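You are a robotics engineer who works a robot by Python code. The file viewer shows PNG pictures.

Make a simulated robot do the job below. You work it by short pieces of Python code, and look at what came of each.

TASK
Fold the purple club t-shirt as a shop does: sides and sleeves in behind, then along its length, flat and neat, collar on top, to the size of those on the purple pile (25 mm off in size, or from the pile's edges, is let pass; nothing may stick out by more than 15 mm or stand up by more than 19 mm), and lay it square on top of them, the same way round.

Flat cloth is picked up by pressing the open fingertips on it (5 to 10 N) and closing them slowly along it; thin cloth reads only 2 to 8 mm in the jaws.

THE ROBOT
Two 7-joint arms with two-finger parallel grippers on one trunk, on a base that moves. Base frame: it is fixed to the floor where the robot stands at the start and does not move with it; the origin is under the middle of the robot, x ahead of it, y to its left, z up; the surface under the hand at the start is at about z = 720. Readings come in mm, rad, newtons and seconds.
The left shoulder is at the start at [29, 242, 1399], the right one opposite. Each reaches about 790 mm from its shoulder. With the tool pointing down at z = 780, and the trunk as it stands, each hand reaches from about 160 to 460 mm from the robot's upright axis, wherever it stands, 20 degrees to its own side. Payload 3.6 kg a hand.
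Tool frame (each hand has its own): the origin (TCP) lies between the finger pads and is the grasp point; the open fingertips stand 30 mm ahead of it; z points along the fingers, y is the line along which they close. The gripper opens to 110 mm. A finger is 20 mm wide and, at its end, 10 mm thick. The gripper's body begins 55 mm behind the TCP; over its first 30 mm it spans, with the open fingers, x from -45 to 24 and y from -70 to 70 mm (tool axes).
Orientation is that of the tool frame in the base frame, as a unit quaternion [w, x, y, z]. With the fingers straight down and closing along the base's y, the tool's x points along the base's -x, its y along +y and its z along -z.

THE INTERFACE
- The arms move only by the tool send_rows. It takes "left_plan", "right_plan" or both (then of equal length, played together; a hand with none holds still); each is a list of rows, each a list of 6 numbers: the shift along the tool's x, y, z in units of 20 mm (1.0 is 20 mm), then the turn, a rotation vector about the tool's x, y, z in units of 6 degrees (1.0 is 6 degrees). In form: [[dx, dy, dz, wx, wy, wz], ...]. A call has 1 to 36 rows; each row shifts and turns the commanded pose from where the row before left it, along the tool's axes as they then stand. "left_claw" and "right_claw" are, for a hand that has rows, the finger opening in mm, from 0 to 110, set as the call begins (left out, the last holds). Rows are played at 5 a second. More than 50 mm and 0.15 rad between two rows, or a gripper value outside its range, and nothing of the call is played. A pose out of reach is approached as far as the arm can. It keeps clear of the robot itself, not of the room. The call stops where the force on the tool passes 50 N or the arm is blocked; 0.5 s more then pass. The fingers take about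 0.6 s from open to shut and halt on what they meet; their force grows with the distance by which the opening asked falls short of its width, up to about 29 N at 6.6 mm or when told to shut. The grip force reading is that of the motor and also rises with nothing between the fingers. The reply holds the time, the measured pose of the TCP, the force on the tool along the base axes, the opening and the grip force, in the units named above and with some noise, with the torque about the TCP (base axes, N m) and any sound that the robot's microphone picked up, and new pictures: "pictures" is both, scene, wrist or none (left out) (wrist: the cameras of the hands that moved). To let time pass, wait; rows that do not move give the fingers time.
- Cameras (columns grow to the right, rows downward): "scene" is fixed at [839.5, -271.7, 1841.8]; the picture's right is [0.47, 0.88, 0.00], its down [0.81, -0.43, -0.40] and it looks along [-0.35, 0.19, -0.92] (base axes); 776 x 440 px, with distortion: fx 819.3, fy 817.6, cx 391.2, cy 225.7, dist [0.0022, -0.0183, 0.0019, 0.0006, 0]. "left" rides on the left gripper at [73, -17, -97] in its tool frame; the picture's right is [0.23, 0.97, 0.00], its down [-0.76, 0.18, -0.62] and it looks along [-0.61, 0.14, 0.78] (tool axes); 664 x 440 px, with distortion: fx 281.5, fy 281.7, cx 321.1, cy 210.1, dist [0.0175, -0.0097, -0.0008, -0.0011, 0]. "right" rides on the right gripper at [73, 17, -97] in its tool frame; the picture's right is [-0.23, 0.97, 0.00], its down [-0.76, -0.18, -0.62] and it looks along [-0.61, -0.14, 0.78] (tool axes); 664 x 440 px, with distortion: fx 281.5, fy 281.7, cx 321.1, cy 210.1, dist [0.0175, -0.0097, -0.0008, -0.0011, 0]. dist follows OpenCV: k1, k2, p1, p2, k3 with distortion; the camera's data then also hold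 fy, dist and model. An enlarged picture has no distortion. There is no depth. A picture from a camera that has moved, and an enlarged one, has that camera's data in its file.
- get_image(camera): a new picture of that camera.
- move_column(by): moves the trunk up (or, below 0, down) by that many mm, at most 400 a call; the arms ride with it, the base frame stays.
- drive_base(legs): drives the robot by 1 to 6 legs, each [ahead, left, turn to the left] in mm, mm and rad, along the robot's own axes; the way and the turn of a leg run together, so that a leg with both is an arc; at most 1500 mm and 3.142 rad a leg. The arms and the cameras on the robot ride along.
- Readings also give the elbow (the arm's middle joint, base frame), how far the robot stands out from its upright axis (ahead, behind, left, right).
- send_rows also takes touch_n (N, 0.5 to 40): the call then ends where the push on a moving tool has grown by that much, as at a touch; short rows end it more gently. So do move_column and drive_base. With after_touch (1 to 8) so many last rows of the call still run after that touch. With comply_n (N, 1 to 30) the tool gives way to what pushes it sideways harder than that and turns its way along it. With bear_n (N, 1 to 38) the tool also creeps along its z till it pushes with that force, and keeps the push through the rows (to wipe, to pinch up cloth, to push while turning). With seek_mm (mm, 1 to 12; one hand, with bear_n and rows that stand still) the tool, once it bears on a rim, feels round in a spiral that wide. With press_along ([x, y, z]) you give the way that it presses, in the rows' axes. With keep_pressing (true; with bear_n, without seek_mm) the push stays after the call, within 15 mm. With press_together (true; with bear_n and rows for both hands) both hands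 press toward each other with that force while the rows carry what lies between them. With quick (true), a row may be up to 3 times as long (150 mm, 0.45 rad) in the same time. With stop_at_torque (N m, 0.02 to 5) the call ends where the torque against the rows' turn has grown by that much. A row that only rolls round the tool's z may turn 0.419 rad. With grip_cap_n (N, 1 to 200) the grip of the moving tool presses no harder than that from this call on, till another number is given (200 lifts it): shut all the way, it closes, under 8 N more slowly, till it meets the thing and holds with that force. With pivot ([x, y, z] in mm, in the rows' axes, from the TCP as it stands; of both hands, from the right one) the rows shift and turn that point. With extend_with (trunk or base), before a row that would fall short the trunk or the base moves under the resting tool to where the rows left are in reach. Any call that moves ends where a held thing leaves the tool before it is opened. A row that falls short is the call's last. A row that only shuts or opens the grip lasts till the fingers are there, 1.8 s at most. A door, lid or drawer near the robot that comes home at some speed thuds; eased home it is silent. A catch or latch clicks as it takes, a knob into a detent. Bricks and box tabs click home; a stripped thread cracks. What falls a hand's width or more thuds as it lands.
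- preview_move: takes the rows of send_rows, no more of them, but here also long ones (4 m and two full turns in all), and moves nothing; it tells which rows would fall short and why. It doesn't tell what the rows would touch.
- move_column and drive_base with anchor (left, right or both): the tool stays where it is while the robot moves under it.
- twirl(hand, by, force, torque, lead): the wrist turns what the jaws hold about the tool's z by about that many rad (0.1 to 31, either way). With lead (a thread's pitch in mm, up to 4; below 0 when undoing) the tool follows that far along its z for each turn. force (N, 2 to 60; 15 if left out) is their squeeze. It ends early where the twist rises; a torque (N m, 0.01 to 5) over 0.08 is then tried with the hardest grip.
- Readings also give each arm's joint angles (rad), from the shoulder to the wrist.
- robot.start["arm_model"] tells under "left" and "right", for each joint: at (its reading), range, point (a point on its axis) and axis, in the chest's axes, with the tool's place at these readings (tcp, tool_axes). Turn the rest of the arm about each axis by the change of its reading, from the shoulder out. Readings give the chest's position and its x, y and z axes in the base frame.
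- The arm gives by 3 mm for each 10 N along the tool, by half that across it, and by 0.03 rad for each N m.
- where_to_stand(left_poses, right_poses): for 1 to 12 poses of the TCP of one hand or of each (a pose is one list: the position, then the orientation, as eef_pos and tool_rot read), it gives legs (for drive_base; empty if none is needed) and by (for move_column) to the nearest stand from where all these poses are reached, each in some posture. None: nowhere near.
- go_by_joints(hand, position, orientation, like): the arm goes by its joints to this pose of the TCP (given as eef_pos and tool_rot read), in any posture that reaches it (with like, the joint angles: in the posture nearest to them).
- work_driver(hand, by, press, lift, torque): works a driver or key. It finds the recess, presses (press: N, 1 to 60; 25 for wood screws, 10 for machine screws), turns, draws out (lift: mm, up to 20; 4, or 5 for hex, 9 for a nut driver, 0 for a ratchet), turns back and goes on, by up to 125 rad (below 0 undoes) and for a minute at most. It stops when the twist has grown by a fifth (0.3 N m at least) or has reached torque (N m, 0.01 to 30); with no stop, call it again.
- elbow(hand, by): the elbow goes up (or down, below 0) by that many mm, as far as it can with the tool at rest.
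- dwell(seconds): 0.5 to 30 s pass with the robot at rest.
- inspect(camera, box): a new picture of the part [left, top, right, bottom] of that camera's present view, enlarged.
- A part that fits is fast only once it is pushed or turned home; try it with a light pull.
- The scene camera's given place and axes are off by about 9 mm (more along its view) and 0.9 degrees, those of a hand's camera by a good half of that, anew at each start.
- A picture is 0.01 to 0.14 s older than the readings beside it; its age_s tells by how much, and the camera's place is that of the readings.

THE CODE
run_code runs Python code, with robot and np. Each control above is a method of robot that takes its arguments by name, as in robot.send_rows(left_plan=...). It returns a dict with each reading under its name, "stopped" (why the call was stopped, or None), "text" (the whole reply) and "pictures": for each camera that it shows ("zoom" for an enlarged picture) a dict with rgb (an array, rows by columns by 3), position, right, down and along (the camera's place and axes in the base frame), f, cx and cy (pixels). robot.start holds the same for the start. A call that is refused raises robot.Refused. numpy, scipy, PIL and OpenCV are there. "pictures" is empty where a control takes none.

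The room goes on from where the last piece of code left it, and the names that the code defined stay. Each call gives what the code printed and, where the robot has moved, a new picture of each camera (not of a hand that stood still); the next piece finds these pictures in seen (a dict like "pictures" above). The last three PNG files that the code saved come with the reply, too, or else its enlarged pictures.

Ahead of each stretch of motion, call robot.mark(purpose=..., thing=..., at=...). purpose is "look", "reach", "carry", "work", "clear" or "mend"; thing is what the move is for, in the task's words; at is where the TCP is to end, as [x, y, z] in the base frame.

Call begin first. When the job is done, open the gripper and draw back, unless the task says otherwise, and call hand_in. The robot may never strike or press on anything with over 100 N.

Request:
begin()

```text
The code runs in /workdir/runs/start0.
t: 0.0
left_eef_pos: [407.5, 41.6, 1049.9]
left_tool_rot: [-0.001, 0.003, 1.0, -0.002]
left_wrist_force: [0.0, 0.0, 0.0]
left_ft_torque: [0.0, 0.0, 0.0]
left_opening: 110.1
left_grip_force: 0.1
left_joint angles: [1.37, 0.302, -1.794, 1.62, 1.785, -1.538, 1.817]
left_elbow: [326.1, 306.8, 1323.9]
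right_eef_pos: [360.3, -311.6, 964.5]
right_tool_rot: [-0.002, 0.002, 1.0, -0.001]
right_wrist_force: [0.0, 0.0, 0.0]
right_ft_torque: [0.0, 0.0, 0.0]
right_opening: 110.1
right_grip_force: 0.0
right_joint angles: [0.147, -0.11, 0.323, 1.805, 2.068, 2.414, 1.868]
right_elbow: [93.8, -217.1, 1094.0]
trunk travel left (down, up): [-513.0, 250.0]
robot x, y, heading: [-0.1, -2.2, 0.001]
stands out: [460.0, 270.0, 370.0, 380.0]
chest position: [9.2, -0.2, 1399.2]
chest axes: [[0.9997, 0.0, -0.0243], [0.0, 1.0, 0.0], [0.0243, 0.0, 0.9997]]
at 0 s; pictures: scene, right, left
```

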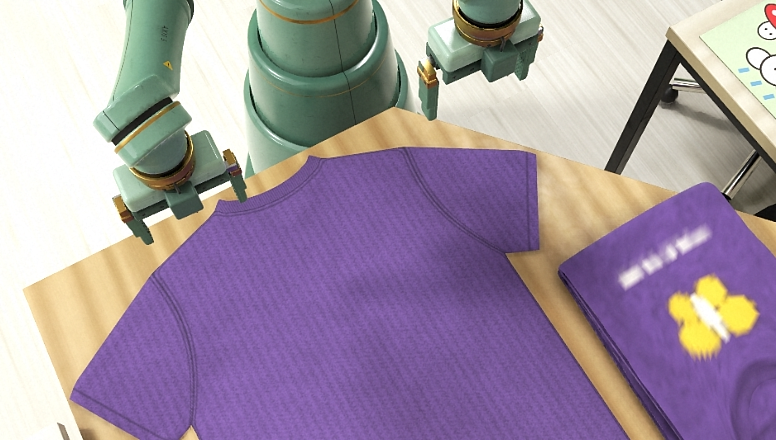

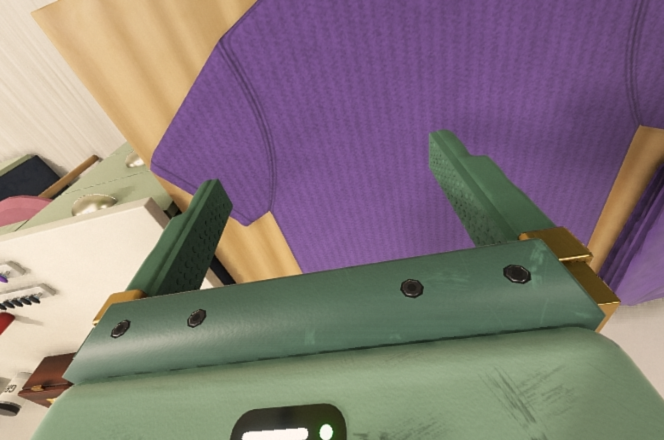

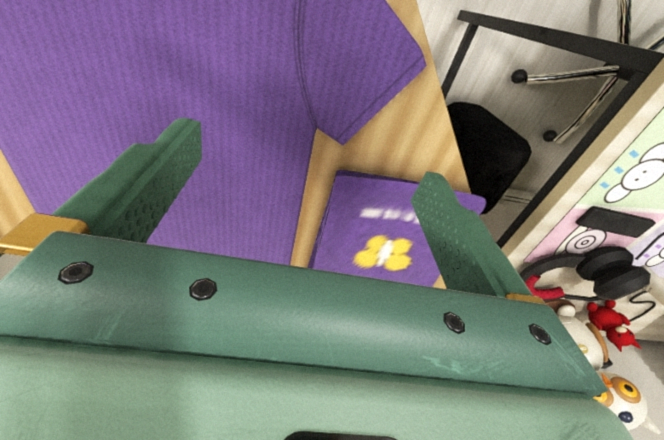

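```python
import numpy as np, cv2
from PIL import Image
s=robot.start
print(s.keys())
for k,v in s['pictures'].items():
    print(k,{a:(b if a!='rgb' else b.shape) for a,b in v.items()})
print(s['arm_model'])
print(s['text'])
Image.fromarray(s['pictures']['scene']['rgb']).resize((1552,880),Image.LANCZOS).save('scene0.png')
Image.fromarray(s['pictures']['left']['rgb']).resize((1328,880),Image.LANCZOS).save('l0.png')
Image.fromarray(s['pictures']['right']['rgb']).resize((1328,880),Image.LANCZOS).save('r0.png')
```

```text
dict_keys(['stopped', 'text', 't', 'left_eef_pos', 'left_tool_rot', 'left_wrist_force', 'left_ft_torque', 'left_opening', 'left_grip_force', 'left_joint angles', 'left_elbow', 'right_eef_pos', 'right_tool_rot', 'right_wrist_force', 'right_ft_torque', 'right_opening', 'right_grip_force', 'right_joint angles', 'right_elbow', 'trunk travel left (down, up)', 'robot x, y, heading', 'stands out', 'chest position', 'chest axes', 'pictures', 'arm_model'])
scene {'position': array([ 839.5, -271.7, 1841.8]), 'right': array([0.4701, 0.8826, 0.    ]), 'down': array([ 0.8097, -0.4313, -0.398 ]), 'along': array([-0.3513,  0.1871, -0.9174]), 'f': 819.3, 'cx': 391.2, 'cy': 225.7, 'fy': 817.6, 'dist': array([ 0.0022, -0.0183,  0.0019,  0.0006,  0.    ]), 'model': 'radial', 'age_s': 0.102, 'rgb': (440, 776, 3)}
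right {'position': array([ 288.6, -294.1, 1062.3]), 'right': array([ 0.2324,  0.9726, -0.0056]), 'down': array([ 0.7624, -0.1786,  0.6221]), 'along': array([ 0.604 , -0.1488, -0.7829]), 'f': 281.5, 'cx': 321.1, 'cy': 210.1, 'fy': 281.7, 'dist': array([ 0.0175, -0.0097, -0.0008, -0.0011,  0.    ]), 'model': 'radial', 'age_s': 0.041, 'rgb': (440, 664, 3)}
left {'position': array([ 334.5,   24.9, 1146.2]), 'right': array([-0.2187,  0.9758, -0.008 ]), 'down': array([0.7633, 0.1762, 0.6215]), 'along': array([ 0.6078,  0.1297, -0.7834]), 'f': 281.5, 'cx': 321.1, 'cy': 210.1, 'fy': 281.7, 'dist': array([ 0.0175, -0.0097, -0.0008, -0.0011,  0.    ]), 'model': 'radial', 'age_s': 0.033, 'rgb': (440, 664, 3)}
{'left': {'at': [1.36973, 0.30159, -1.79385, 1.61932, 1.786, -1.53781, 1.81776], 'range': [[-1.15192, 2.96706], [-0.40143, 2.56563], [-2.56563, 2.56563], [0.03491, 2.51327], [-2.86234, 2.86234], [-2.86234, 2.86234], [-3.00197, 3.00197]], 'point': [[19.5, 173.7, 0.2], [19.5, 241.8, 0.2], [107.0, 269.6, -17.6], [318.4, 307.3, -67.2], [363.9, 227.5, -97.5], [401.9, 42.6, -149.4], [403.2, 42.3, -204.4]], 'axis': [[0.0, -1.0, 0.0], [0.1994, 0.0, 0.9799], [-0.9357, -0.297, 0.1904], [-0.2589, 0.2112, -0.9425], [-0.1941, 0.9445, 0.265], [-0.8497, 0.2206, 0.4789], [-0.0236, 0.0058, 0.9997]], 'slides': [False, False, False, False, False, False, False], 'tcp': [406.4, 41.5, -339.4], 'tool_axes': [[-0.9997, 0.0072, -0.0237], [0.0074, 1.0, -0.0056], [0.0236, -0.0058, -0.9997]]}, 'right': {'at': [0.14626, -0.1103, 0.32271, 1.80484, 2.06804, 2.41379, 1.86803], 'range': [[-1.15192, 2.96706], [-0.40143, 2.56563], [-2.56563, 2.56563], [0.03491, 2.51327], [-2.86234, 2.86234], [-2.86234, 2.86234], [-3.00197, 3.00197]], 'point': [[19.5, -173.6, 0.3], [19.5, -241.7, 0.3], [33.1, -231.4, -91.8], [92.3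, -216.5, -303.5], [184.2, -246.1, -300.3], [357.4, -311.1, -235.8], [358.5, -311.3, -290.8]], 'axis': [[0.0, -1.0, 0.0], [-0.9893, 0.0, -0.1461], [0.1452, 0.1101, -0.9833], [-0.2984, -0.9426, -0.1496], [0.8839, -0.3321, 0.3293], [0.8394, 0.2491, -0.4831], [0.0212, -0.0023, -0.9998]], 'slides': [False, False, False, False, False, False, False], 'tcp': [361.4, -311.6, -425.8], 'tool_axes': [[-0.9998, 0.004, -0.0212], [0.004, 1.0, -0.0023], [0.0212, -0.0023, -0.9998]]}}
t: 0.0
left_eef_pos: [407.5, 41.6, 1049.9]
left_tool_rot: [-0.001, 0.003, 1.0, -0.002]
left_wrist_force: [0.0, 0.0, 0.0]
left_ft_torque: [0.0, 0.0, 0.0]
left_opening: 110.1
left_grip_force: 0.1
left_joint angles: [1.37, 0.302, -1.794, 1.62, 1.785, -1.538, 1.817]
left_elbow: [326.1, 306.8, 1323.9]
right_eef_pos: [360.3, -311.6, 964.5]
right_tool_rot: [-0.002, 0.002, 1.0, -0.001]
right_wrist_force: [0.0, 0.0, 0.0]
right_ft_torque: [0.0, 0.0, 0.0]
right_opening: 110.1
right_grip_force: 0.0
right_joint angles: [0.147, -0.11, 0.323, 1.805, 2.068, 2.414, 1.868]
right_elbow: [93.8, -217.1, 1094.0]
trunk travel left (down, up): [-513.0, 250.0]
robot x, y, heading: [-0.1, -2.2, 0.001]
stands out: [460.0, 270.0, 370.0, 380.0]
chest position: [9.2, -0.2, 1399.2]
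chest axes: [[0.9997, 0.0, -0.0243], [0.0, 1.0, 0.0], [0.0243, 0.0, 0.9997]]
at 0 s; pictures: scene0.png, l0.png, r0.png
```

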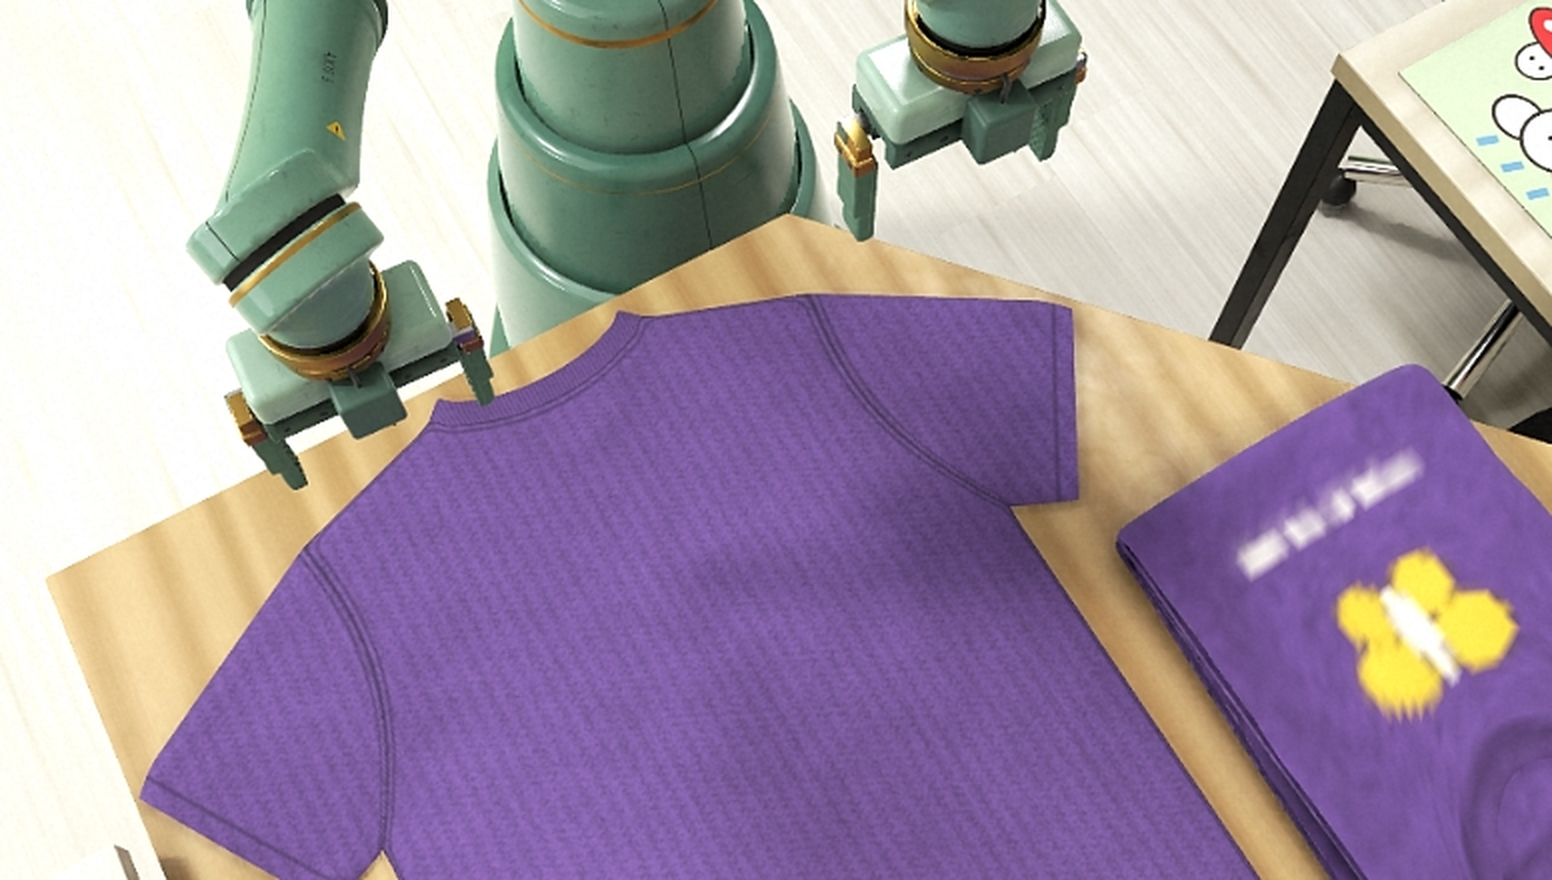

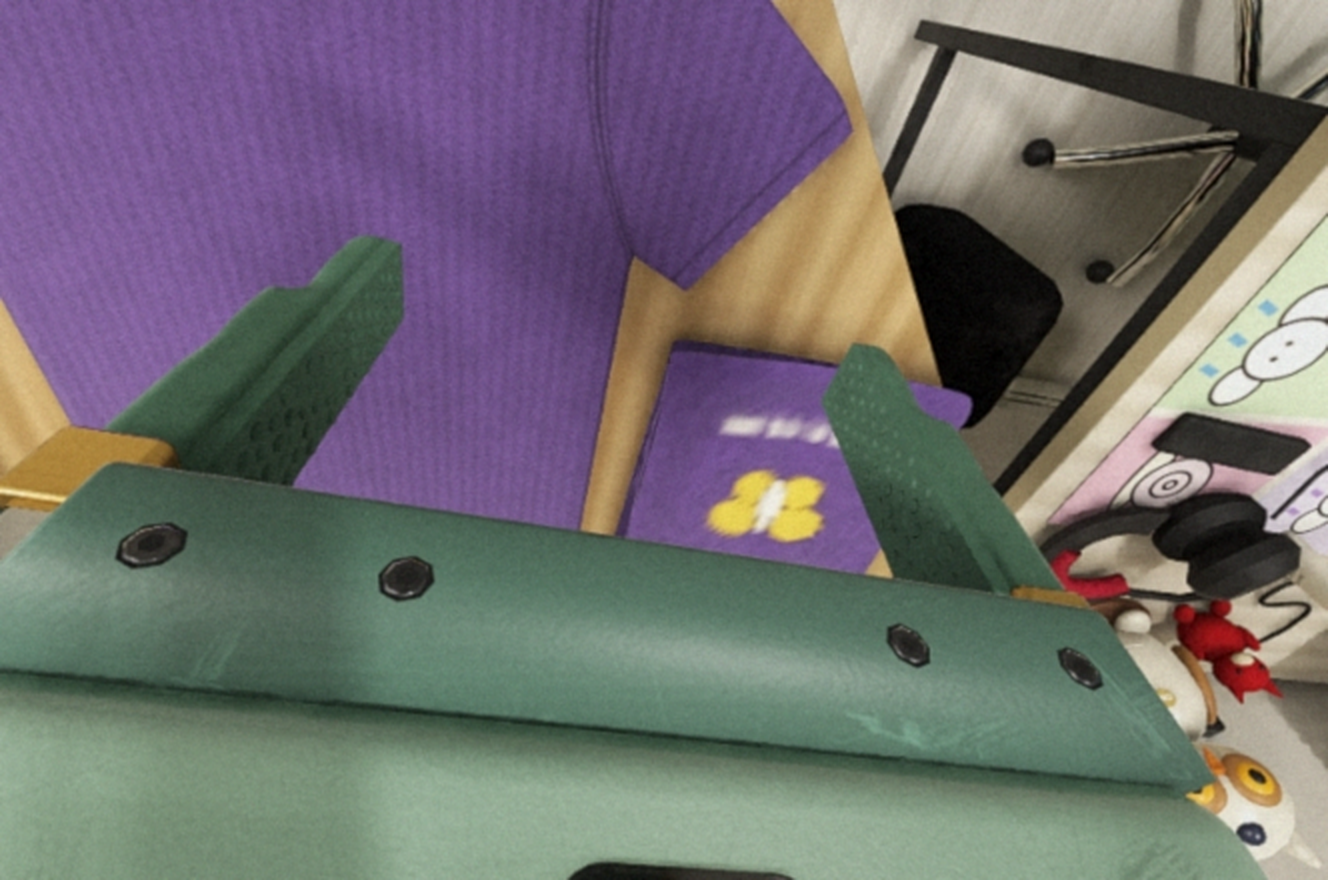

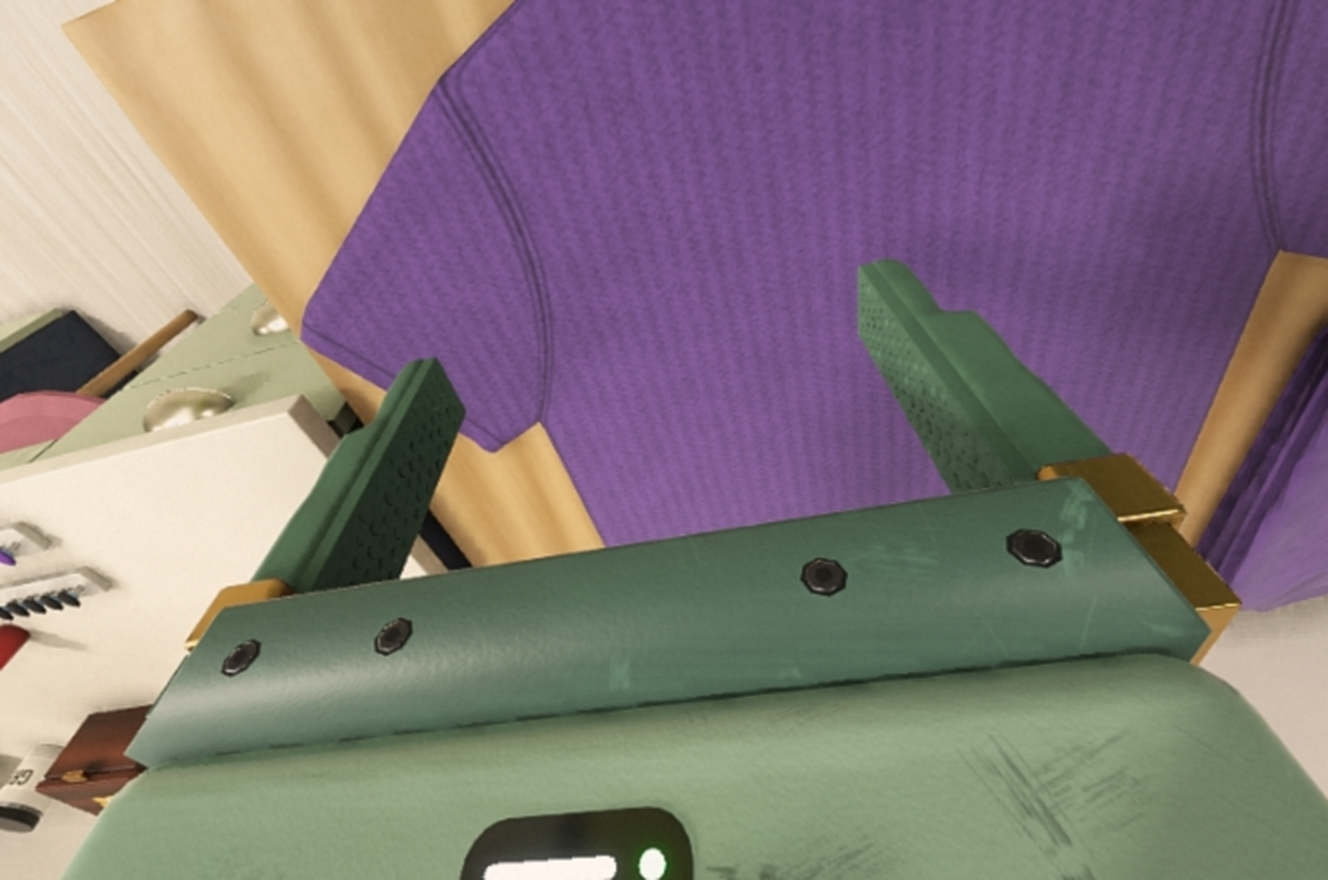

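```python
from scipy.spatial.transform import Rotation as Rot
from PIL import ImageDraw
def Kd(p):
    K=np.array([[p['f'],0,p['cx']],[0,p.get('fy',p['f']),p['cy']],[0,0,1.]])
    d=np.array(p.get('dist',np.zeros(5)),float) if p.get('dist') is not None else np.zeros(5)
    return K,d
def camR(p): return np.array([p['right'],p['down'],p['along']],float)
def proj(p,P):
    P=np.atleast_2d(np.array(P,float)); K,d=Kd(p)
    Q=(P-p['position'])@camR(p).T
    x=Q[:,0]/Q[:,2]; y=Q[:,1]/Q[:,2]; r2=x*x+y*y
    k=1+d[0]*r2+d[1]*r2**2+d[4]*r2**3
    xd=x*k+2*d[2]*x*y+d[3]*(r2+2*x*x); yd=y*k+d[2]*(r2+2*y*y)+2*d[3]*x*y
    uv=np.c_[K[0,0]*xd+K[0,2],K[1,1]*yd+K[1,2]]
    uv[(Q[:,2]<=0)|(r2>3.2)]=-1e4
    return uv
def ray(p,uv):
    K,d=Kd(p)
    n=cv2.undistortPoints(np.array(uv,float).reshape(-1,1,2),K,d).reshape(-1,2)
    return np.c_[n,np.ones(len(n))]@camR(p)
def onz(p,uv,z=720):
    r=ray(p,uv); t=(z-p['position'][2])/r[:,2]
    return p['position']+r*t[:,None]
def tri(*obs):
    A=np.zeros((3,3));b=np.zeros(3)
    for p,uv in obs:
        r=ray(p,uv)[0]; r/=np.linalg.norm(r); M=np.eye(3)-np.outer(r,r); A+=M; b+=M@p['position']
    X=np.linalg.solve(A,b)
    return X,[np.round(proj(p,X)[0]-uv,1) for p,uv in obs]
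def ortho(p,z=720,xr=(150,1150),yr=(-700,600),sc=1.0,grid=True,name=None):
    # picture: up = +x, left = +y
    xs=np.arange(xr[1],xr[0],-1/sc); ys=np.arange(yr[1],yr[0],-1/sc)
    X,Y=np.meshgrid(xs,ys,indexing='ij')
    uv=proj(p,np.c_[X.ravel(),Y.ravel(),np.full(X.size,z)]).astype(np.float32)
    im=cv2.remap(p['rgb'],uv[:,0].reshape(X.shape),uv[:,1].reshape(X.shape),cv2.INTER_CUBIC)
    if grid:
        I=Image.fromarray(im); D=ImageDraw.Draw(I,'RGBA')
        for x in range(int(np.ceil(xr[0]/50)*50),xr[1],50):
            r=(xr[1]-x)*sc; D.line([(0,r),(I.width,r)],fill=(0,255,255,90 if x%100==0 else 40)); D.text((2,r),str(x),fill=(255,0,0,255))
        for y in range(int(np.ceil(yr[0]/50)*50),yr[1],50):
            c=(yr[1]-y)*sc; D.line([(c,0),(c,I.height)],fill=(0,255,255,90 if y%100==0 else 40)); D.text((c,2),str(y),fill=(255,0,0,255))
        im=np.array(I)
    if name: Image.fromarray(im).save(name)
    return im
P0=robot.start['pictures']
for k in P0: ortho(P0[k],name=f'o_{k}.png')
S=P0['scene']
pts={'tblR':(47,579),'tblN':(790,214),'colR':(439,400),'colL':(618,310),'neckR':(428,430),'neckL':(645,316),'shR':(304,548),'shL':(808,294),'slR':(141,797),'slL':(1072,308),'slL2':(1078,499),'pitL':(1012,506),'pitR':(383,850),'sideL':(1258,878)}
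for k,v in pts.items(): print(k,onz(S,(np.array(v)+.5)/2-.5).round(0))
print(tri((S,(506,253)),(P0['left'],(317,128)),(P0['right'],(640,125))))
print(tri((S,(191.5,425)),(P0['right'],(270.5,211))))
print(tri((S,(23.5,289.5)),(P0['right'],(31,12))))
print(tri((S,(536,154)),(P0['left'],(426,64))))
print('pile',tri((S,(560,266)),(P0['left'],(336,173))))
print('butterfly',tri((S,(710,316)),(P0['left'],(385,251))))
```

```text
tblR [[ 248. -559.  720.]]
tblN [[230.  59. 720.]]
colR [[ 250. -252.  720.]]
colL [[244. -99. 720.]]
neckR [[ 269. -270.  720.]]
neckL [[258. -83. 720.]]
shR [[ 313. -386.  720.]]
shL [[300.  38. 720.]]
slR [[ 431. -551.  720.]]
slL [[408. 212. 720.]]
slL2 [[546. 131. 720.]]
pitL [[527.  85. 720.]]
pitR [[ 542. -419.  720.]]
sideL [[834.  91. 720.]]
(array([519.65433057,  71.08139627, 707.75489578]), [array([-12.3,   2.7]), array([9., 7.]), array([ 0.7, -0.7])])
(array([ 538.85295412, -427.71943691,  718.32090955]), [array([-6.9,  1.2]), array([ 5.9, -0.5])])
(array([ 250.78351507, -558.92124171,  738.84088955]), [array([-4.9, -3. ]), array([11.3,  5.3])])
(array([393.33554754, 211.18446492, 681.04262137]), [array([-9.6,  4.7]), array([10.1,  4.9])])
pile (array([581.41814247, 120.731968  , 728.47084973]), [array([-13.2,   4.5]), array([9.7, 5.9])])
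butterfly (array([748.15839045, 272.35280148, 723.06224876]), [array([-9.7,  6.3]), array([6.8, 3.2])])
at 0 s; pictures: o_scene.png, o_right.png, o_left.png
```

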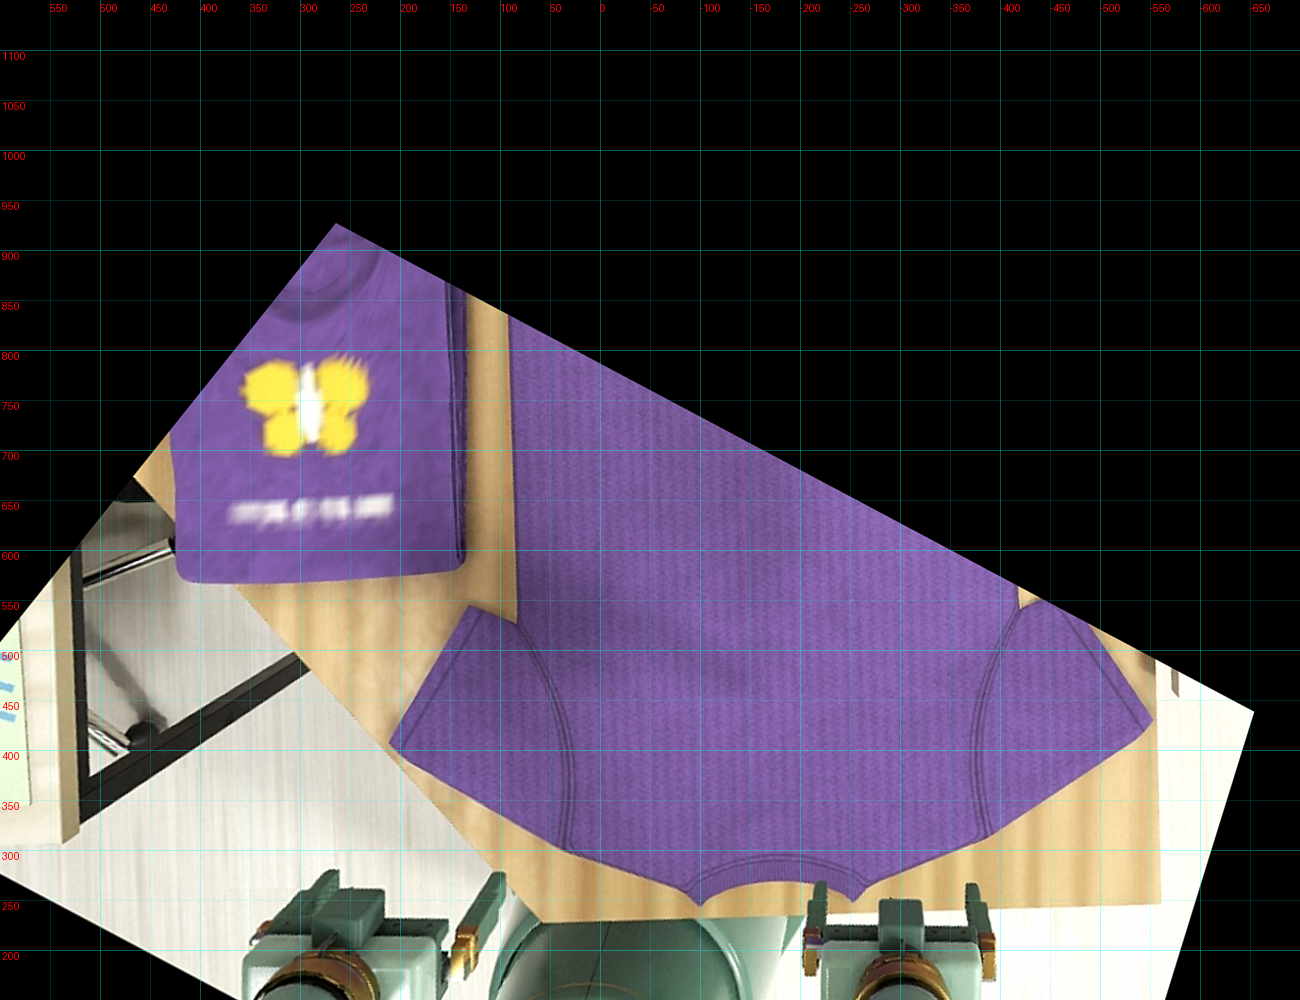

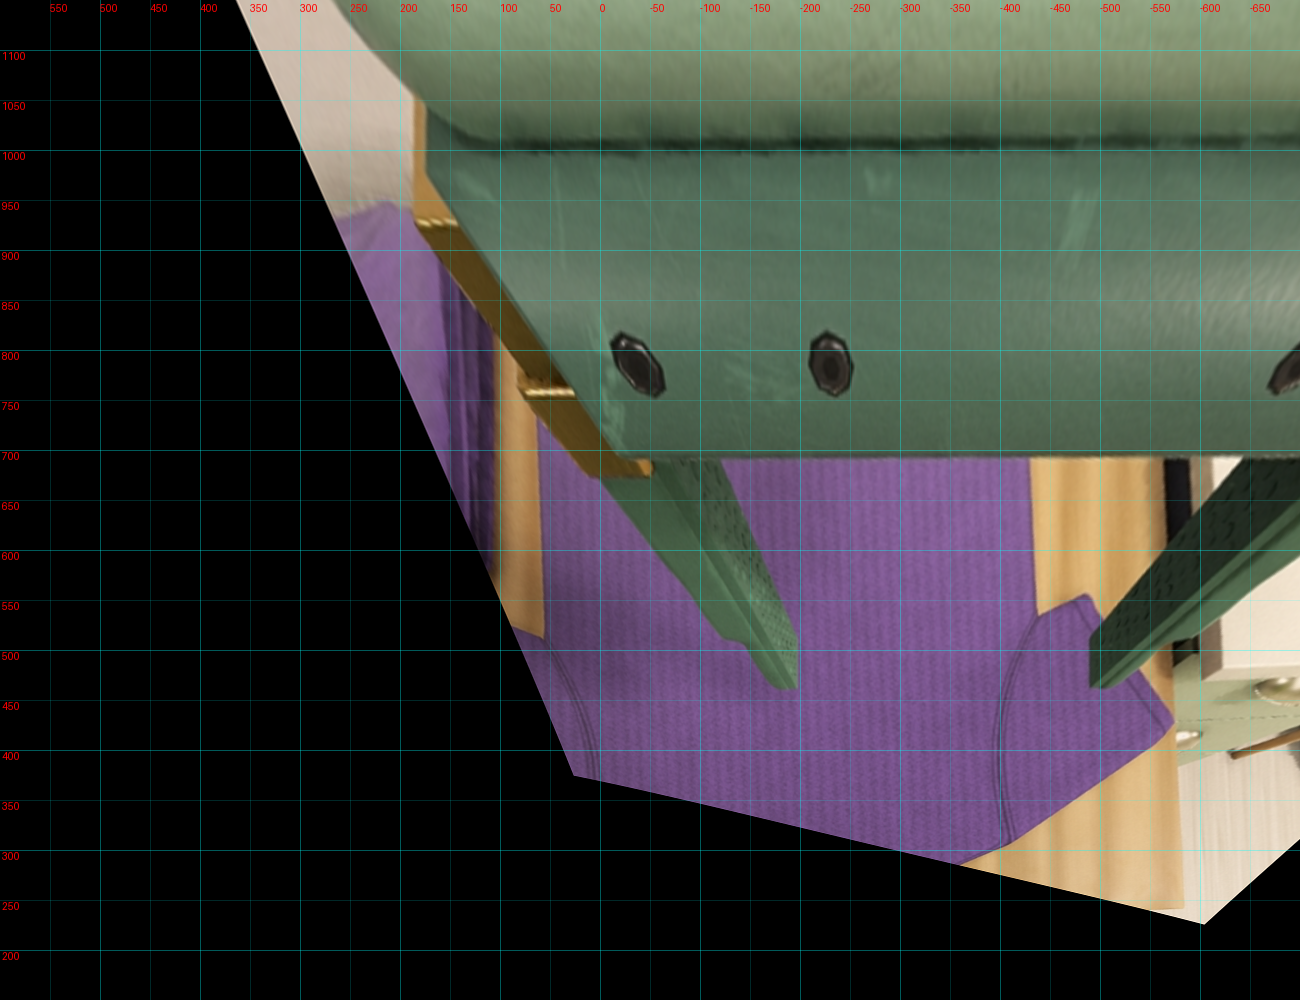

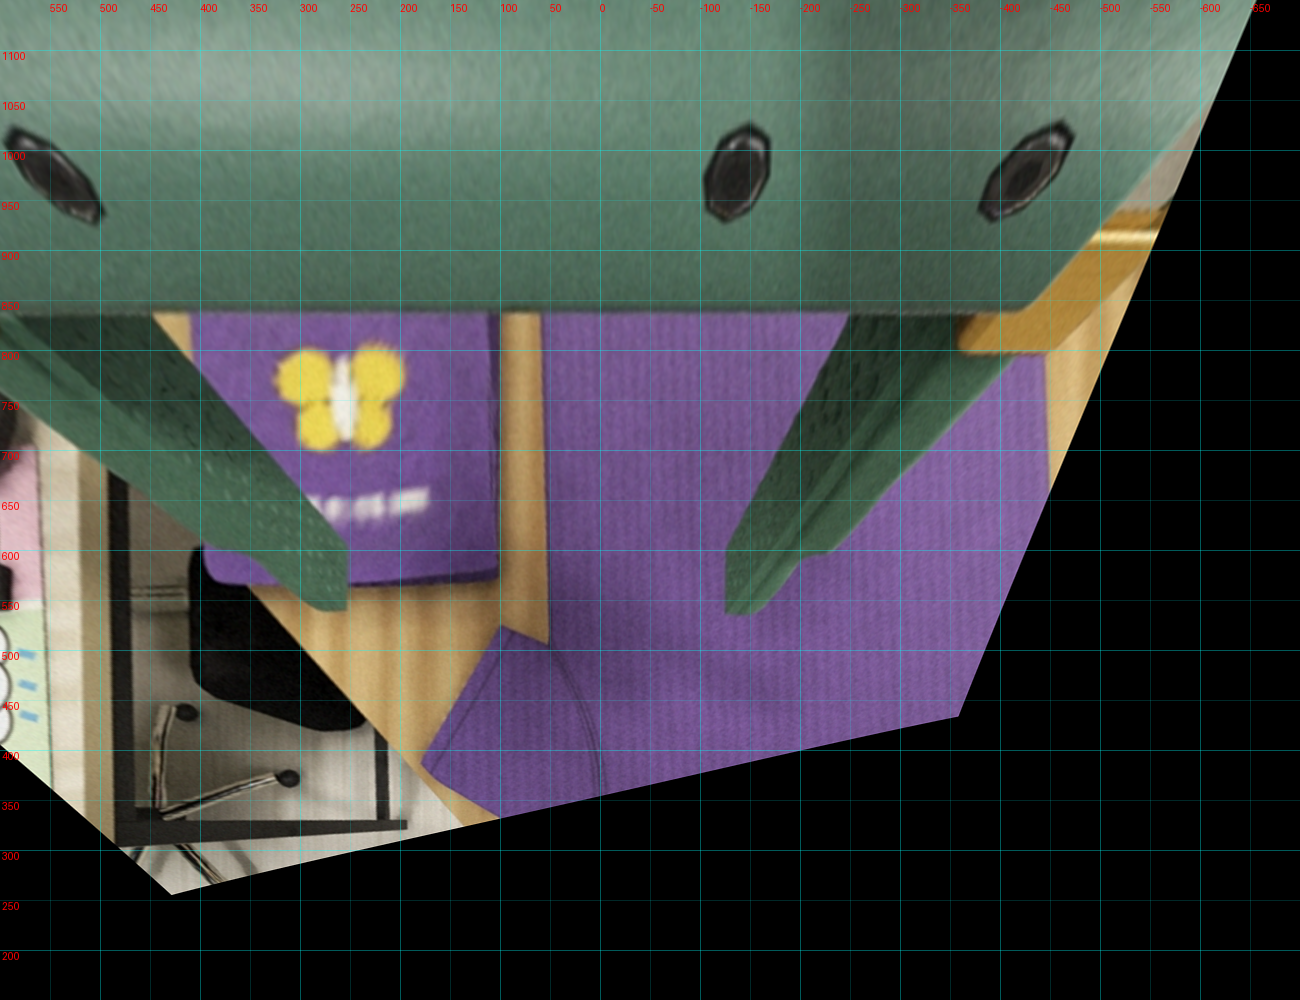

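```python
def q_of(R):
    q=Rot.from_matrix(R).as_quat(); return [float(q[3]),float(q[0]),float(q[1]),float(q[2])]
def R_of(q): return Rot.from_quat([q[1],q[2],q[3],q[0]]).as_matrix()
RD=np.array([[-1,0,0],[0,1,0],[0,0,-1.]])
def ori(yaw=0,tilt=0,tdir=0):
    # yaw about base z (deg); tilt: fingers lean toward base direction tdir (deg)
    R=Rot.from_euler('z',yaw,degrees=True).as_matrix()@RD
    ax=np.array([np.sin(np.radians(tdir)),-np.cos(np.radians(tdir)),0])
    return Rot.from_rotvec(ax*np.radians(tilt)).as_matrix()@R
print(ori(0,30)[:,2])
for x in (500,600,700,800,900):
    for t in (0,30,50):
        r=robot.where_to_stand(right_poses=[[x,-300,750]+q_of(ori(0,t))])
        print(x,t,r['text'][:300].replace('\n',' | '))
```

```text
[ 0.5        0.        -0.8660254]
500 0 legs: [] | by: -300.0
500 30 legs: [] | by: -200.0
500 50 legs: [] | by: -200.0
600 0 legs: [] | by: -400.0
600 30 legs: [] | by: -300.0
600 50 legs: [] | by: -300.0
700 0 legs: [[75.0, -75.0, 0.0], [0.0, 0.0, 0.262]] | by: -300.0
700 30 legs: [] | by: -400.0
700 50 legs: [] | by: -400.0
800 0 legs: [[75.0, -225.0, 0.0], [0.0, 0.0, 1.047]] | by: -300.0
800 30 legs: [[75.0, 0.0, 0.0], [0.0, 0.0, 0.524]] | by: -300.0
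800 50 legs: [] | by: -500.0
900 0 legs: None | by: None
900 30 legs: [[75.0, -225.0, 0.0], [0.0, 0.0, 1.047]] | by: -300.0
900 50 legs: [[75.0, -150.0, 0.0], [0.0, 0.0, 1.047]] | by: -300.0
at 0 s; pictures: scene
```

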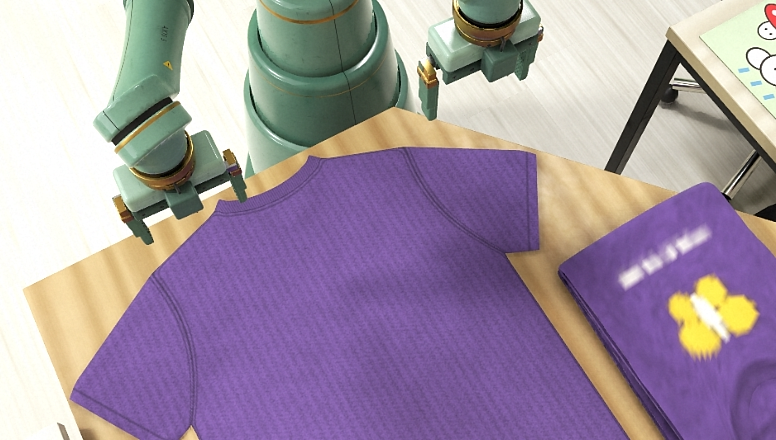

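```python
for t in (0,20,40,60,75):
    for x in range(600,1001,25):
        r=robot.where_to_stand(right_poses=[[x,-242,750]+q_of(ori(0,t))])
        if r['legs'] is None or any(abs(l[2])>0 for l in r['legs']): 
            print('  stop',t,x,r['legs'],r['by']); break
        print(t,x,r['legs'],r['by'])
r=robot.preview_move(right_plan=[[-20,0,10,0,0,0]])
print(r['text'])
```

```text
0 600 [] -400.0
0 625 [] -400.0
0 650 [] -500.0
0 675 [] -500.0
  stop 0 700 [[75.0, 0.0, 0.0], [0.0, 0.0, 0.262]] -300.0
20 600 [] -300.0
20 625 [] -300.0
20 650 [] -400.0
20 675 [] -400.0
20 700 [] -500.0
20 725 [] -500.0
20 750 [] -500.0
  stop 20 775 [[0.0, 0.0, 0.524]] -400.0
40 600 [] -300.0
40 625 [] -300.0
40 650 [] -300.0
40 675 [] -400.0
40 700 [] -400.0
40 725 [] -400.0
40 750 [] -500.0
40 775 [] -500.0
40 800 [] -500.0
  stop 40 825 [[0.0, 0.0, 0.524]] -400.0
60 600 [] -300.0
60 625 [] -300.0
60 650 [] -300.0
60 675 [] -300.0
60 700 [] -400.0
60 725 [] -400.0
60 750 [] -400.0
60 775 [] -400.0
60 800 [] -500.0
60 825 [] -500.0
60 850 [] -500.0
  stop 60 875 [[0.0, -75.0, 0.0], [0.0, 0.0, 0.524]] -400.0
75 600 [] -300.0
75 625 [] -300.0
75 650 [] -300.0
75 675 [] -300.0
75 700 [] -400.0
75 725 [] -400.0
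75 750 [] -400.0
75 775 [] -400.0
75 800 [] -500.0
75 825 [] -500.0
75 850 [] -500.0
75 875 [] -500.0
  stop 75 900 [[150.0, 225.0, 0.0], [0.0, 0.0, 0.262]] -400.0
right hand would fall short: row 1 (row 1: the arm is stretched; short by 260.0 mm and 0.0 rad; the last pose is in reach with the trunk moved by -450.0 mm; with extend_with the robot looks for a place from which the rows are in reach)
at 0 s; pictures: scene
```

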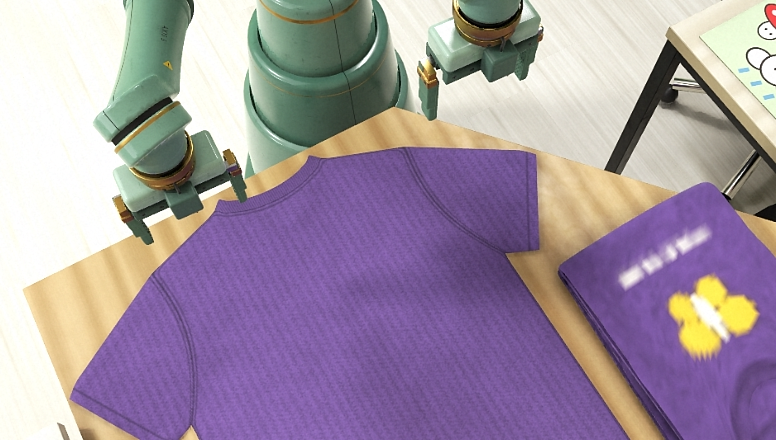

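```python
a=robot.inspect(camera='right',box=[500,130,664,400])
b=robot.inspect(camera='right',box=[0,100,260,440])
c=robot.inspect(camera='scene',box=[540,160,776,440])
print(a['text'],{k:v for k,v in a['pictures']['zoom'].items() if k!='rgb'},a['pictures']['zoom']['rgb'].shape)
```

```text
1.62 times; it has an f, cx and cy of its own {'position': array([ 288.6, -294.1, 1062.3]), 'right': array([ 0.2324,  0.9726, -0.0056]), 'down': array([ 0.7624, -0.1786,  0.6221]), 'along': array([ 0.604 , -0.1488, -0.7829]), 'f': 457.3, 'cx': 90.5, 'cy': 129.2, 'age_s': 0.041} (441, 664, 3)
at 0 s; pictures: 068_zoom.png, 069_zoom.png, 070_zoom.png
```

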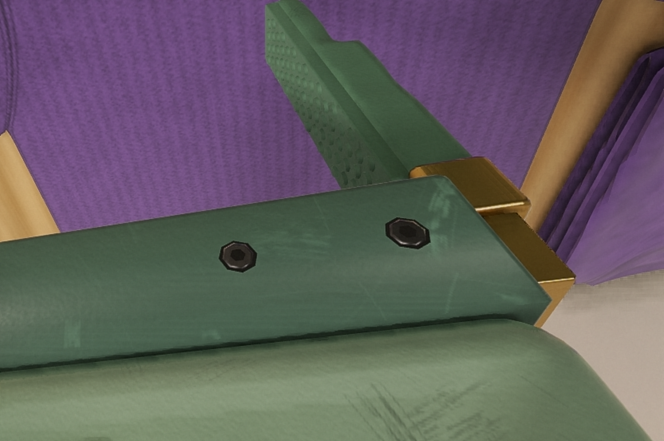

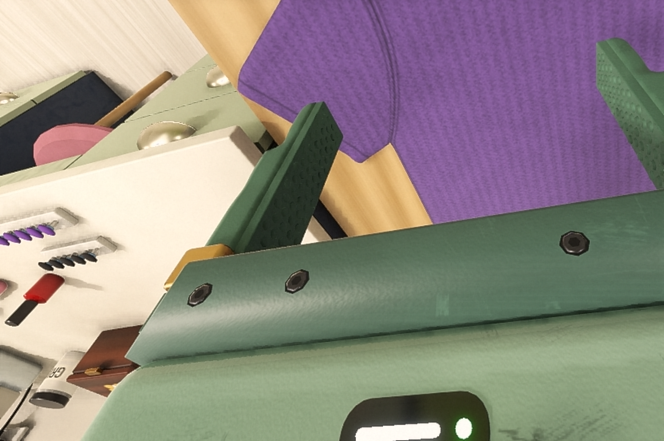

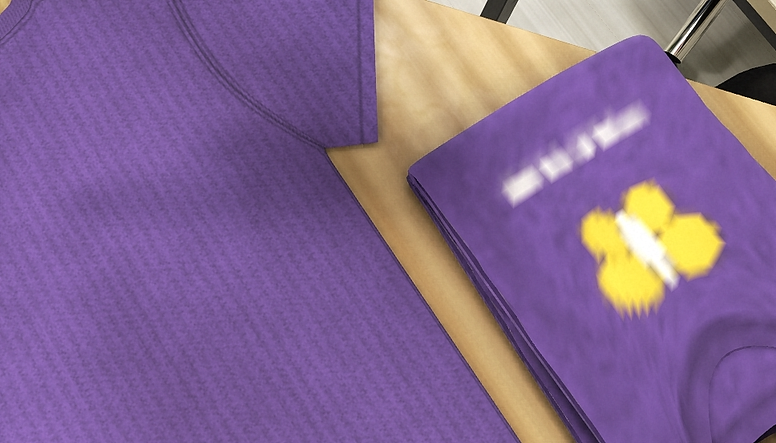

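```python
def row_to(p0,R0,p1,R1):
    d=R0.T@(np.array(p1,float)-p0)/20
    w=Rot.from_matrix(R0.T@R1).as_rotvec()/np.radians(6)
    return [float(v) for v in np.r_[d,w]]
s=robot.start
p0=np.array(s['right_eef_pos']);R0=R_of(s['right_tool_rot'])
for t in (0,30,50):
    for x in (700,750,800,850,900,950,1000):
        r=robot.preview_move(right_plan=[row_to(p0,R0,[x,-242,750],ori(0,t))])
        print(t,x,r['text'][45:260])
```

```text
0 700 e arm is stretched; short by 215.0 mm and 0.0 rad; the last pose is in reach with the trunk moved by -400.0 mm; with extend_with the robot looks for a place from which the rows are in reach)
0 750 e arm is stretched; short by 257.0 mm and 0.0 rad; the last pose is in reach with the trunk moved by -500.0 mm; with extend_with the robot looks for a place from which the rows are in reach)
0 800 e arm is stretched; short by 301.0 mm and 0.0 rad; no clear posture reaches the last pose from here; it does with the base 200.0 mm ahead and 0.0 to the left and the trunk moved by -300.0; with extend_with the robot
0 850 e arm is stretched; short by 346.0 mm and 0.0 rad; no clear posture reaches the last pose from here; it does with the base 300.0 mm ahead and 0.0 to the left and the trunk moved by -300.0; with extend_with the robot
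0 900 e arm is stretched; short by 390.0 mm and 0.0 rad; no clear posture reaches the last pose from here; it does with the base 300.0 mm ahead and 0.0 to the left and the trunk moved by -300.0; with extend_with the robot
0 950 e arm is stretched; short by 436.0 mm and 0.0 rad; no clear posture reaches the last pose from here; it does with the base 450.0 mm ahead and 0.0 to the left and the trunk moved by -150.0; with extend_with the robot
0 1000 e arm is stretched; short by 482.0 mm and 0.0 rad; no clear posture reaches the last pose from here; it does with the base 450.0 mm ahead and 0.0 to the left and the trunk moved by -300.0; with extend_with the robot
30 700 e arm is stretched; short by 173.0 mm and 0.227 rad; the last pose is in reach with the trunk moved by -300.0 mm; with extend_with the robot looks for a place from which the rows are in reach)
30 750 e arm is stretched; short by 219.0 mm and 0.262 rad; the last pose is in reach with the trunk moved by -350.0 mm; with extend_with the robot looks for a place from which the rows are in reach)
30 800 e arm is stretched; short by 265.0 mm and 0.279 rad; the last pose is in reach with the trunk moved by -450.0 mm; with extend_with the robot looks for a place from which the rows are in reach)
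30 850 e arm is stretched; short by 312.0 mm and 0.297 rad; the last pose is in reach with the trunk moved by -500.0 mm; with extend_with the robot looks for a place from which the rows are in reach)
30 900 e arm is stretched; short by 359.0 mm and 0.332 rad; no clear posture reaches the last pose from here; it does with the base 200.0 mm ahead and 0.0 to the left and the trunk moved by -300.0; with extend_with the rob
30 950 e arm is stretched; short by 407.0 mm and 0.349 rad; no clear posture reaches the last pose from here; it does with the base 300.0 mm ahead and 0.0 to the left and the trunk moved by -300.0; with extend_with the rob
30 1000 e arm is stretched; short by 455.0 mm and 0.349 rad; no clear posture reaches the last pose from here; it does with the base 300.0 mm ahead and 0.0 to the left and the trunk moved by -300.0; with extend_with the rob
50 700 e arm is stretched; short by 153.0 mm and 0.332 rad; the last pose is in reach with the trunk moved by -250.0 mm; with extend_with the robot looks for a place from which the rows are in reach)
50 750 e arm is stretched; short by 197.0 mm and 0.384 rad; the last pose is in reach with the trunk moved by -300.0 mm; with extend_with the robot looks for a place from which the rows are in reach)
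50 800 e arm is stretched; short by 243.0 mm and 0.436 rad; the last pose is in reach with the trunk moved by -350.0 mm; with extend_with the robot looks for a place from which the rows are in reach)
50 850 e arm is stretched; short by 290.0 mm and 0.471 rad; the last pose is in reach with the trunk moved by -450.0 mm; with extend_with the robot looks for a place from which the rows are in reach)
50 900 e arm is stretched; short by 338.0 mm and 0.506 rad; the last pose is in reach with the trunk moved by -500.0 mm; with extend_with the robot looks for a place from which the rows are in reach)
50 950 e arm is stretched; short by 387.0 mm and 0.541 rad; no clear posture reaches the last pose from here; it does with the base 200.0 mm ahead and 0.0 to the left and the trunk moved by -300.0; with extend_with the rob
50 1000 e arm is stretched; short by 435.0 mm and 0.559 rad; no clear posture reaches the last pose from here; it does with the base 300.0 mm ahead and 0.0 to the left and the trunk moved by -300.0; with extend_with the rob
at 0 s; pictures: scene
```

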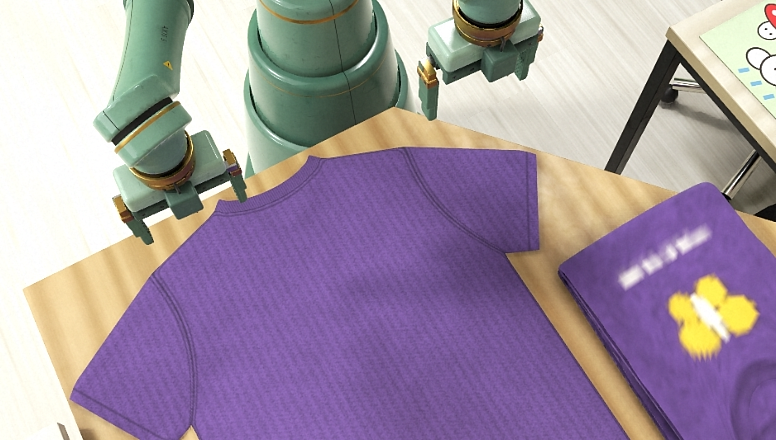

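```python
from scipy.spatial.transform import Slerp
import pickle
ST={'r':robot.start}
LOG=[]
def upd(r):
    if 'left_eef_pos' in r: ST['r']=r
    return r
def pose(h): r=ST['r']; return np.array(r[h+'_eef_pos'],float),R_of(r[h+'_tool_rot'])
def rows_from(poses,start):
    p,R=start; out=[]
    for p1,R1 in poses:
        out.append(row_to(p,R,p1,R1)); p,R=np.array(p1,float),R1
    return out
def ease(n):
    t=np.arange(1,n+1)/n
    return 0.5*t+0.5*(3*t*t-2*t**3) if n>2 else t
def line(a,b,n):
    sl=Slerp([0,1],Rot.from_matrix([a[1],b[1]]))
    return [(np.array(a[0],float)*(1-u)+np.array(b[0],float)*u,sl(min(u,1)).as_matrix()) for u in ease(n)]
def nrows(a,b,step=32,ang=0.10):
    return int(max(2,np.ceil(np.linalg.norm(np.array(a[0])-b[0])/step),np.ceil(Rot.from_matrix(a[1].T@b[1]).magnitude()/ang)))
def show(r):
    print('t',r.get('t'),'stopped:',r['stopped'])
    for h in ('left','right'):
        R=R_of(r[h+'_tool_rot'])
        print(h,np.round(r[h+'_eef_pos'],1),'z',R[:,2].round(2),'y',R[:,1].round(2),'F',r[h+'_wrist_force'],'open',r[h+'_opening'],'grip',r[h+'_grip_force'],'elbow',r[h+'_elbow'],'q',r[h+'_joint angles'])
    print('base',r['robot x, y, heading'],'chest',r['chest position'],r['chest axes'][0],'travel',r['trunk travel left (down, up)'],'out',r['stands out'])
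    extra=[l for l in r['text'].split('\n') if not any(l.startswith(k) for k in ('t:','left_','right_','trunk travel','robot x','stands out','chest '))]
    if extra: print(extra)
def go(L=None,Rr=None,step=32,n=None,**kw):
    tg={'left':L,'right':Rr}; tg={h:(np.array(v[0],float),v[1]) for h,v in tg.items() if v is not None}
    n=n or max(nrows(pose(h),v,step) for h,v in tg.items())
    a={h+'_plan':rows_from(line(pose(h),v,n),pose(h)) for h,v in tg.items()}
    r=upd(robot.send_rows(**a,**kw)); show(r); return r
def prev(L=None,Rr=None):
    tg={'left':L,'right':Rr}
    a={h+'_plan':rows_from(line(pose(h),v,8),pose(h)) for h,v in tg.items() if v is not None}
    print(robot.preview_move(**a)['text'])
A=([510,60,1100],ori(0,15)); B=([480,-300,1060],ori(0,18))
prev(A,B)
robot.mark(purpose='look',thing='hem of the purple t-shirt and the purple pile',at=[510,60,1100])
r=go(A,B)
```

```text
every row is in reach
t 1.6 stopped: None
left [ 510.    60.3 1100.6] z [ 0.26 -0.   -0.97] y [ 0.  1. -0.] F [0.0, -0.1, 0.1] open 110.1 grip 0.1 elbow [329.9, 311.1, 1350.1] q [1.449, 0.314, -1.731, 1.482, 1.634, -1.501, 1.693]
right [ 479.6 -300.  1060. ] z [ 0.31 -0.   -0.95] y [ 0.  1. -0.] F [-0.1, -0.2, 0.2] open 110.1 grip 0.1 elbow [174.1, -204.0, 1123.9] q [0.422, -0.152, 0.326, 1.765, 2.154, 2.25, 1.979]
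base [-0.1, -2.2, 0.001] chest [9.2, -0.2, 1398.8] [0.9997, 0.0, -0.0243] travel [-513.0, 250.0] out [540.0, 270.0, 380.0, 370.0]
["left joints allow a turn about the tool's z of: [4.712, -1.222]", "right joints allow a turn about the tool's z of: [0.175, -5.585]"]
at 2 s; pictures: scene, right, left
```

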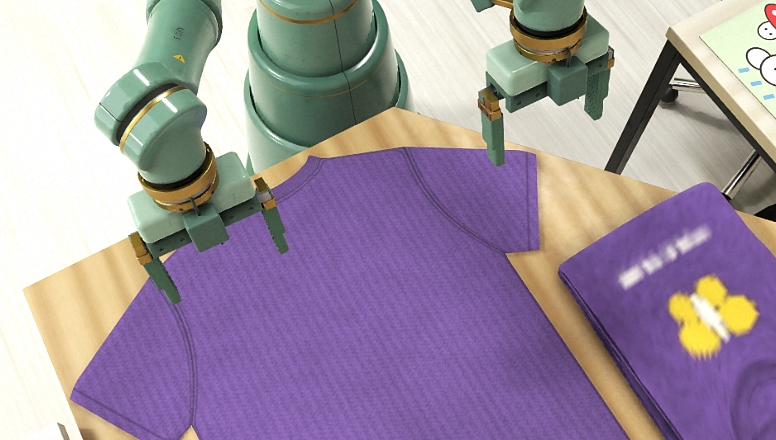

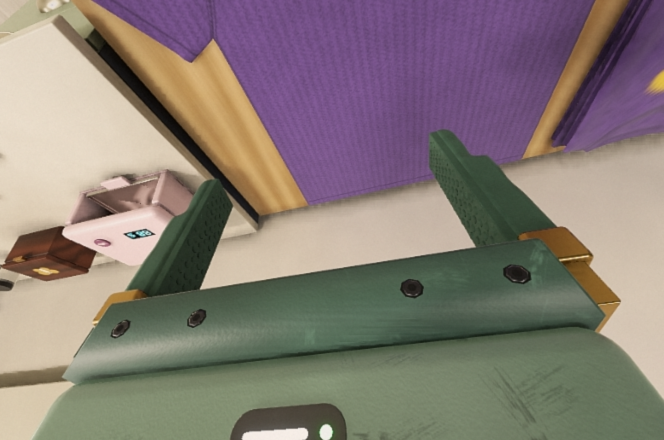

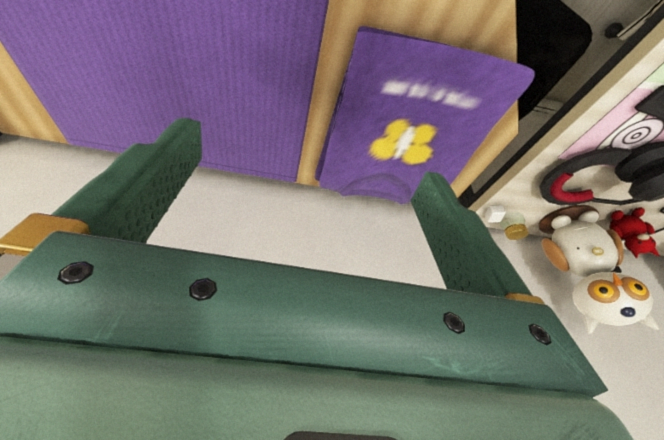

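```python
P1=dict(seen)
ortho(P1['left'],name='o_left.png'); ortho(P1['right'],name='o_right.png')
Z1={}
Z1['L_pile']=robot.inspect(camera='left',box=[280,10,560,220])['pictures']['zoom']
Z1['L_hemR']=robot.inspect(camera='left',box=[0,60,160,170])['pictures']['zoom']
Z1['L_hemL']=robot.inspect(camera='left',box=[260,130,420,236])['pictures']['zoom']
Z1['R_hemR']=robot.inspect(camera='right',box=[220,140,380,246])['pictures']['zoom']
Z1['R_hemL']=robot.inspect(camera='right',box=[490,80,664,190])['pictures']['zoom']
Z1['R_slv']=robot.inspect(camera='right',box=[80,0,260,120])['pictures']['zoom']
Image.fromarray(np.vstack([np.hstack([cv2.resize(Z1[a]['rgb'],(664,440)),cv2.resize(Z1[b]['rgb'],(664,440))]) for a,b in (('L_pile','L_hemR'),('L_hemL','R_hemR'),('R_hemL','R_slv'))])).save('z.png')
for k in Z1: print(k,Z1[k]['rgb'].shape,Z1[k]['f'])
```

```text
L_pile (441, 664, 3) 594.9
L_hemR (441, 664, 3) 1136.5
L_hemL (441, 664, 3) 1169.3
R_hemR (441, 664, 3) 1170.6
R_hemL (441, 664, 3) 1065.3
R_slv (441, 664, 3) 1041.1
at 2 s; pictures: o_left.png, o_right.png, z.png
```

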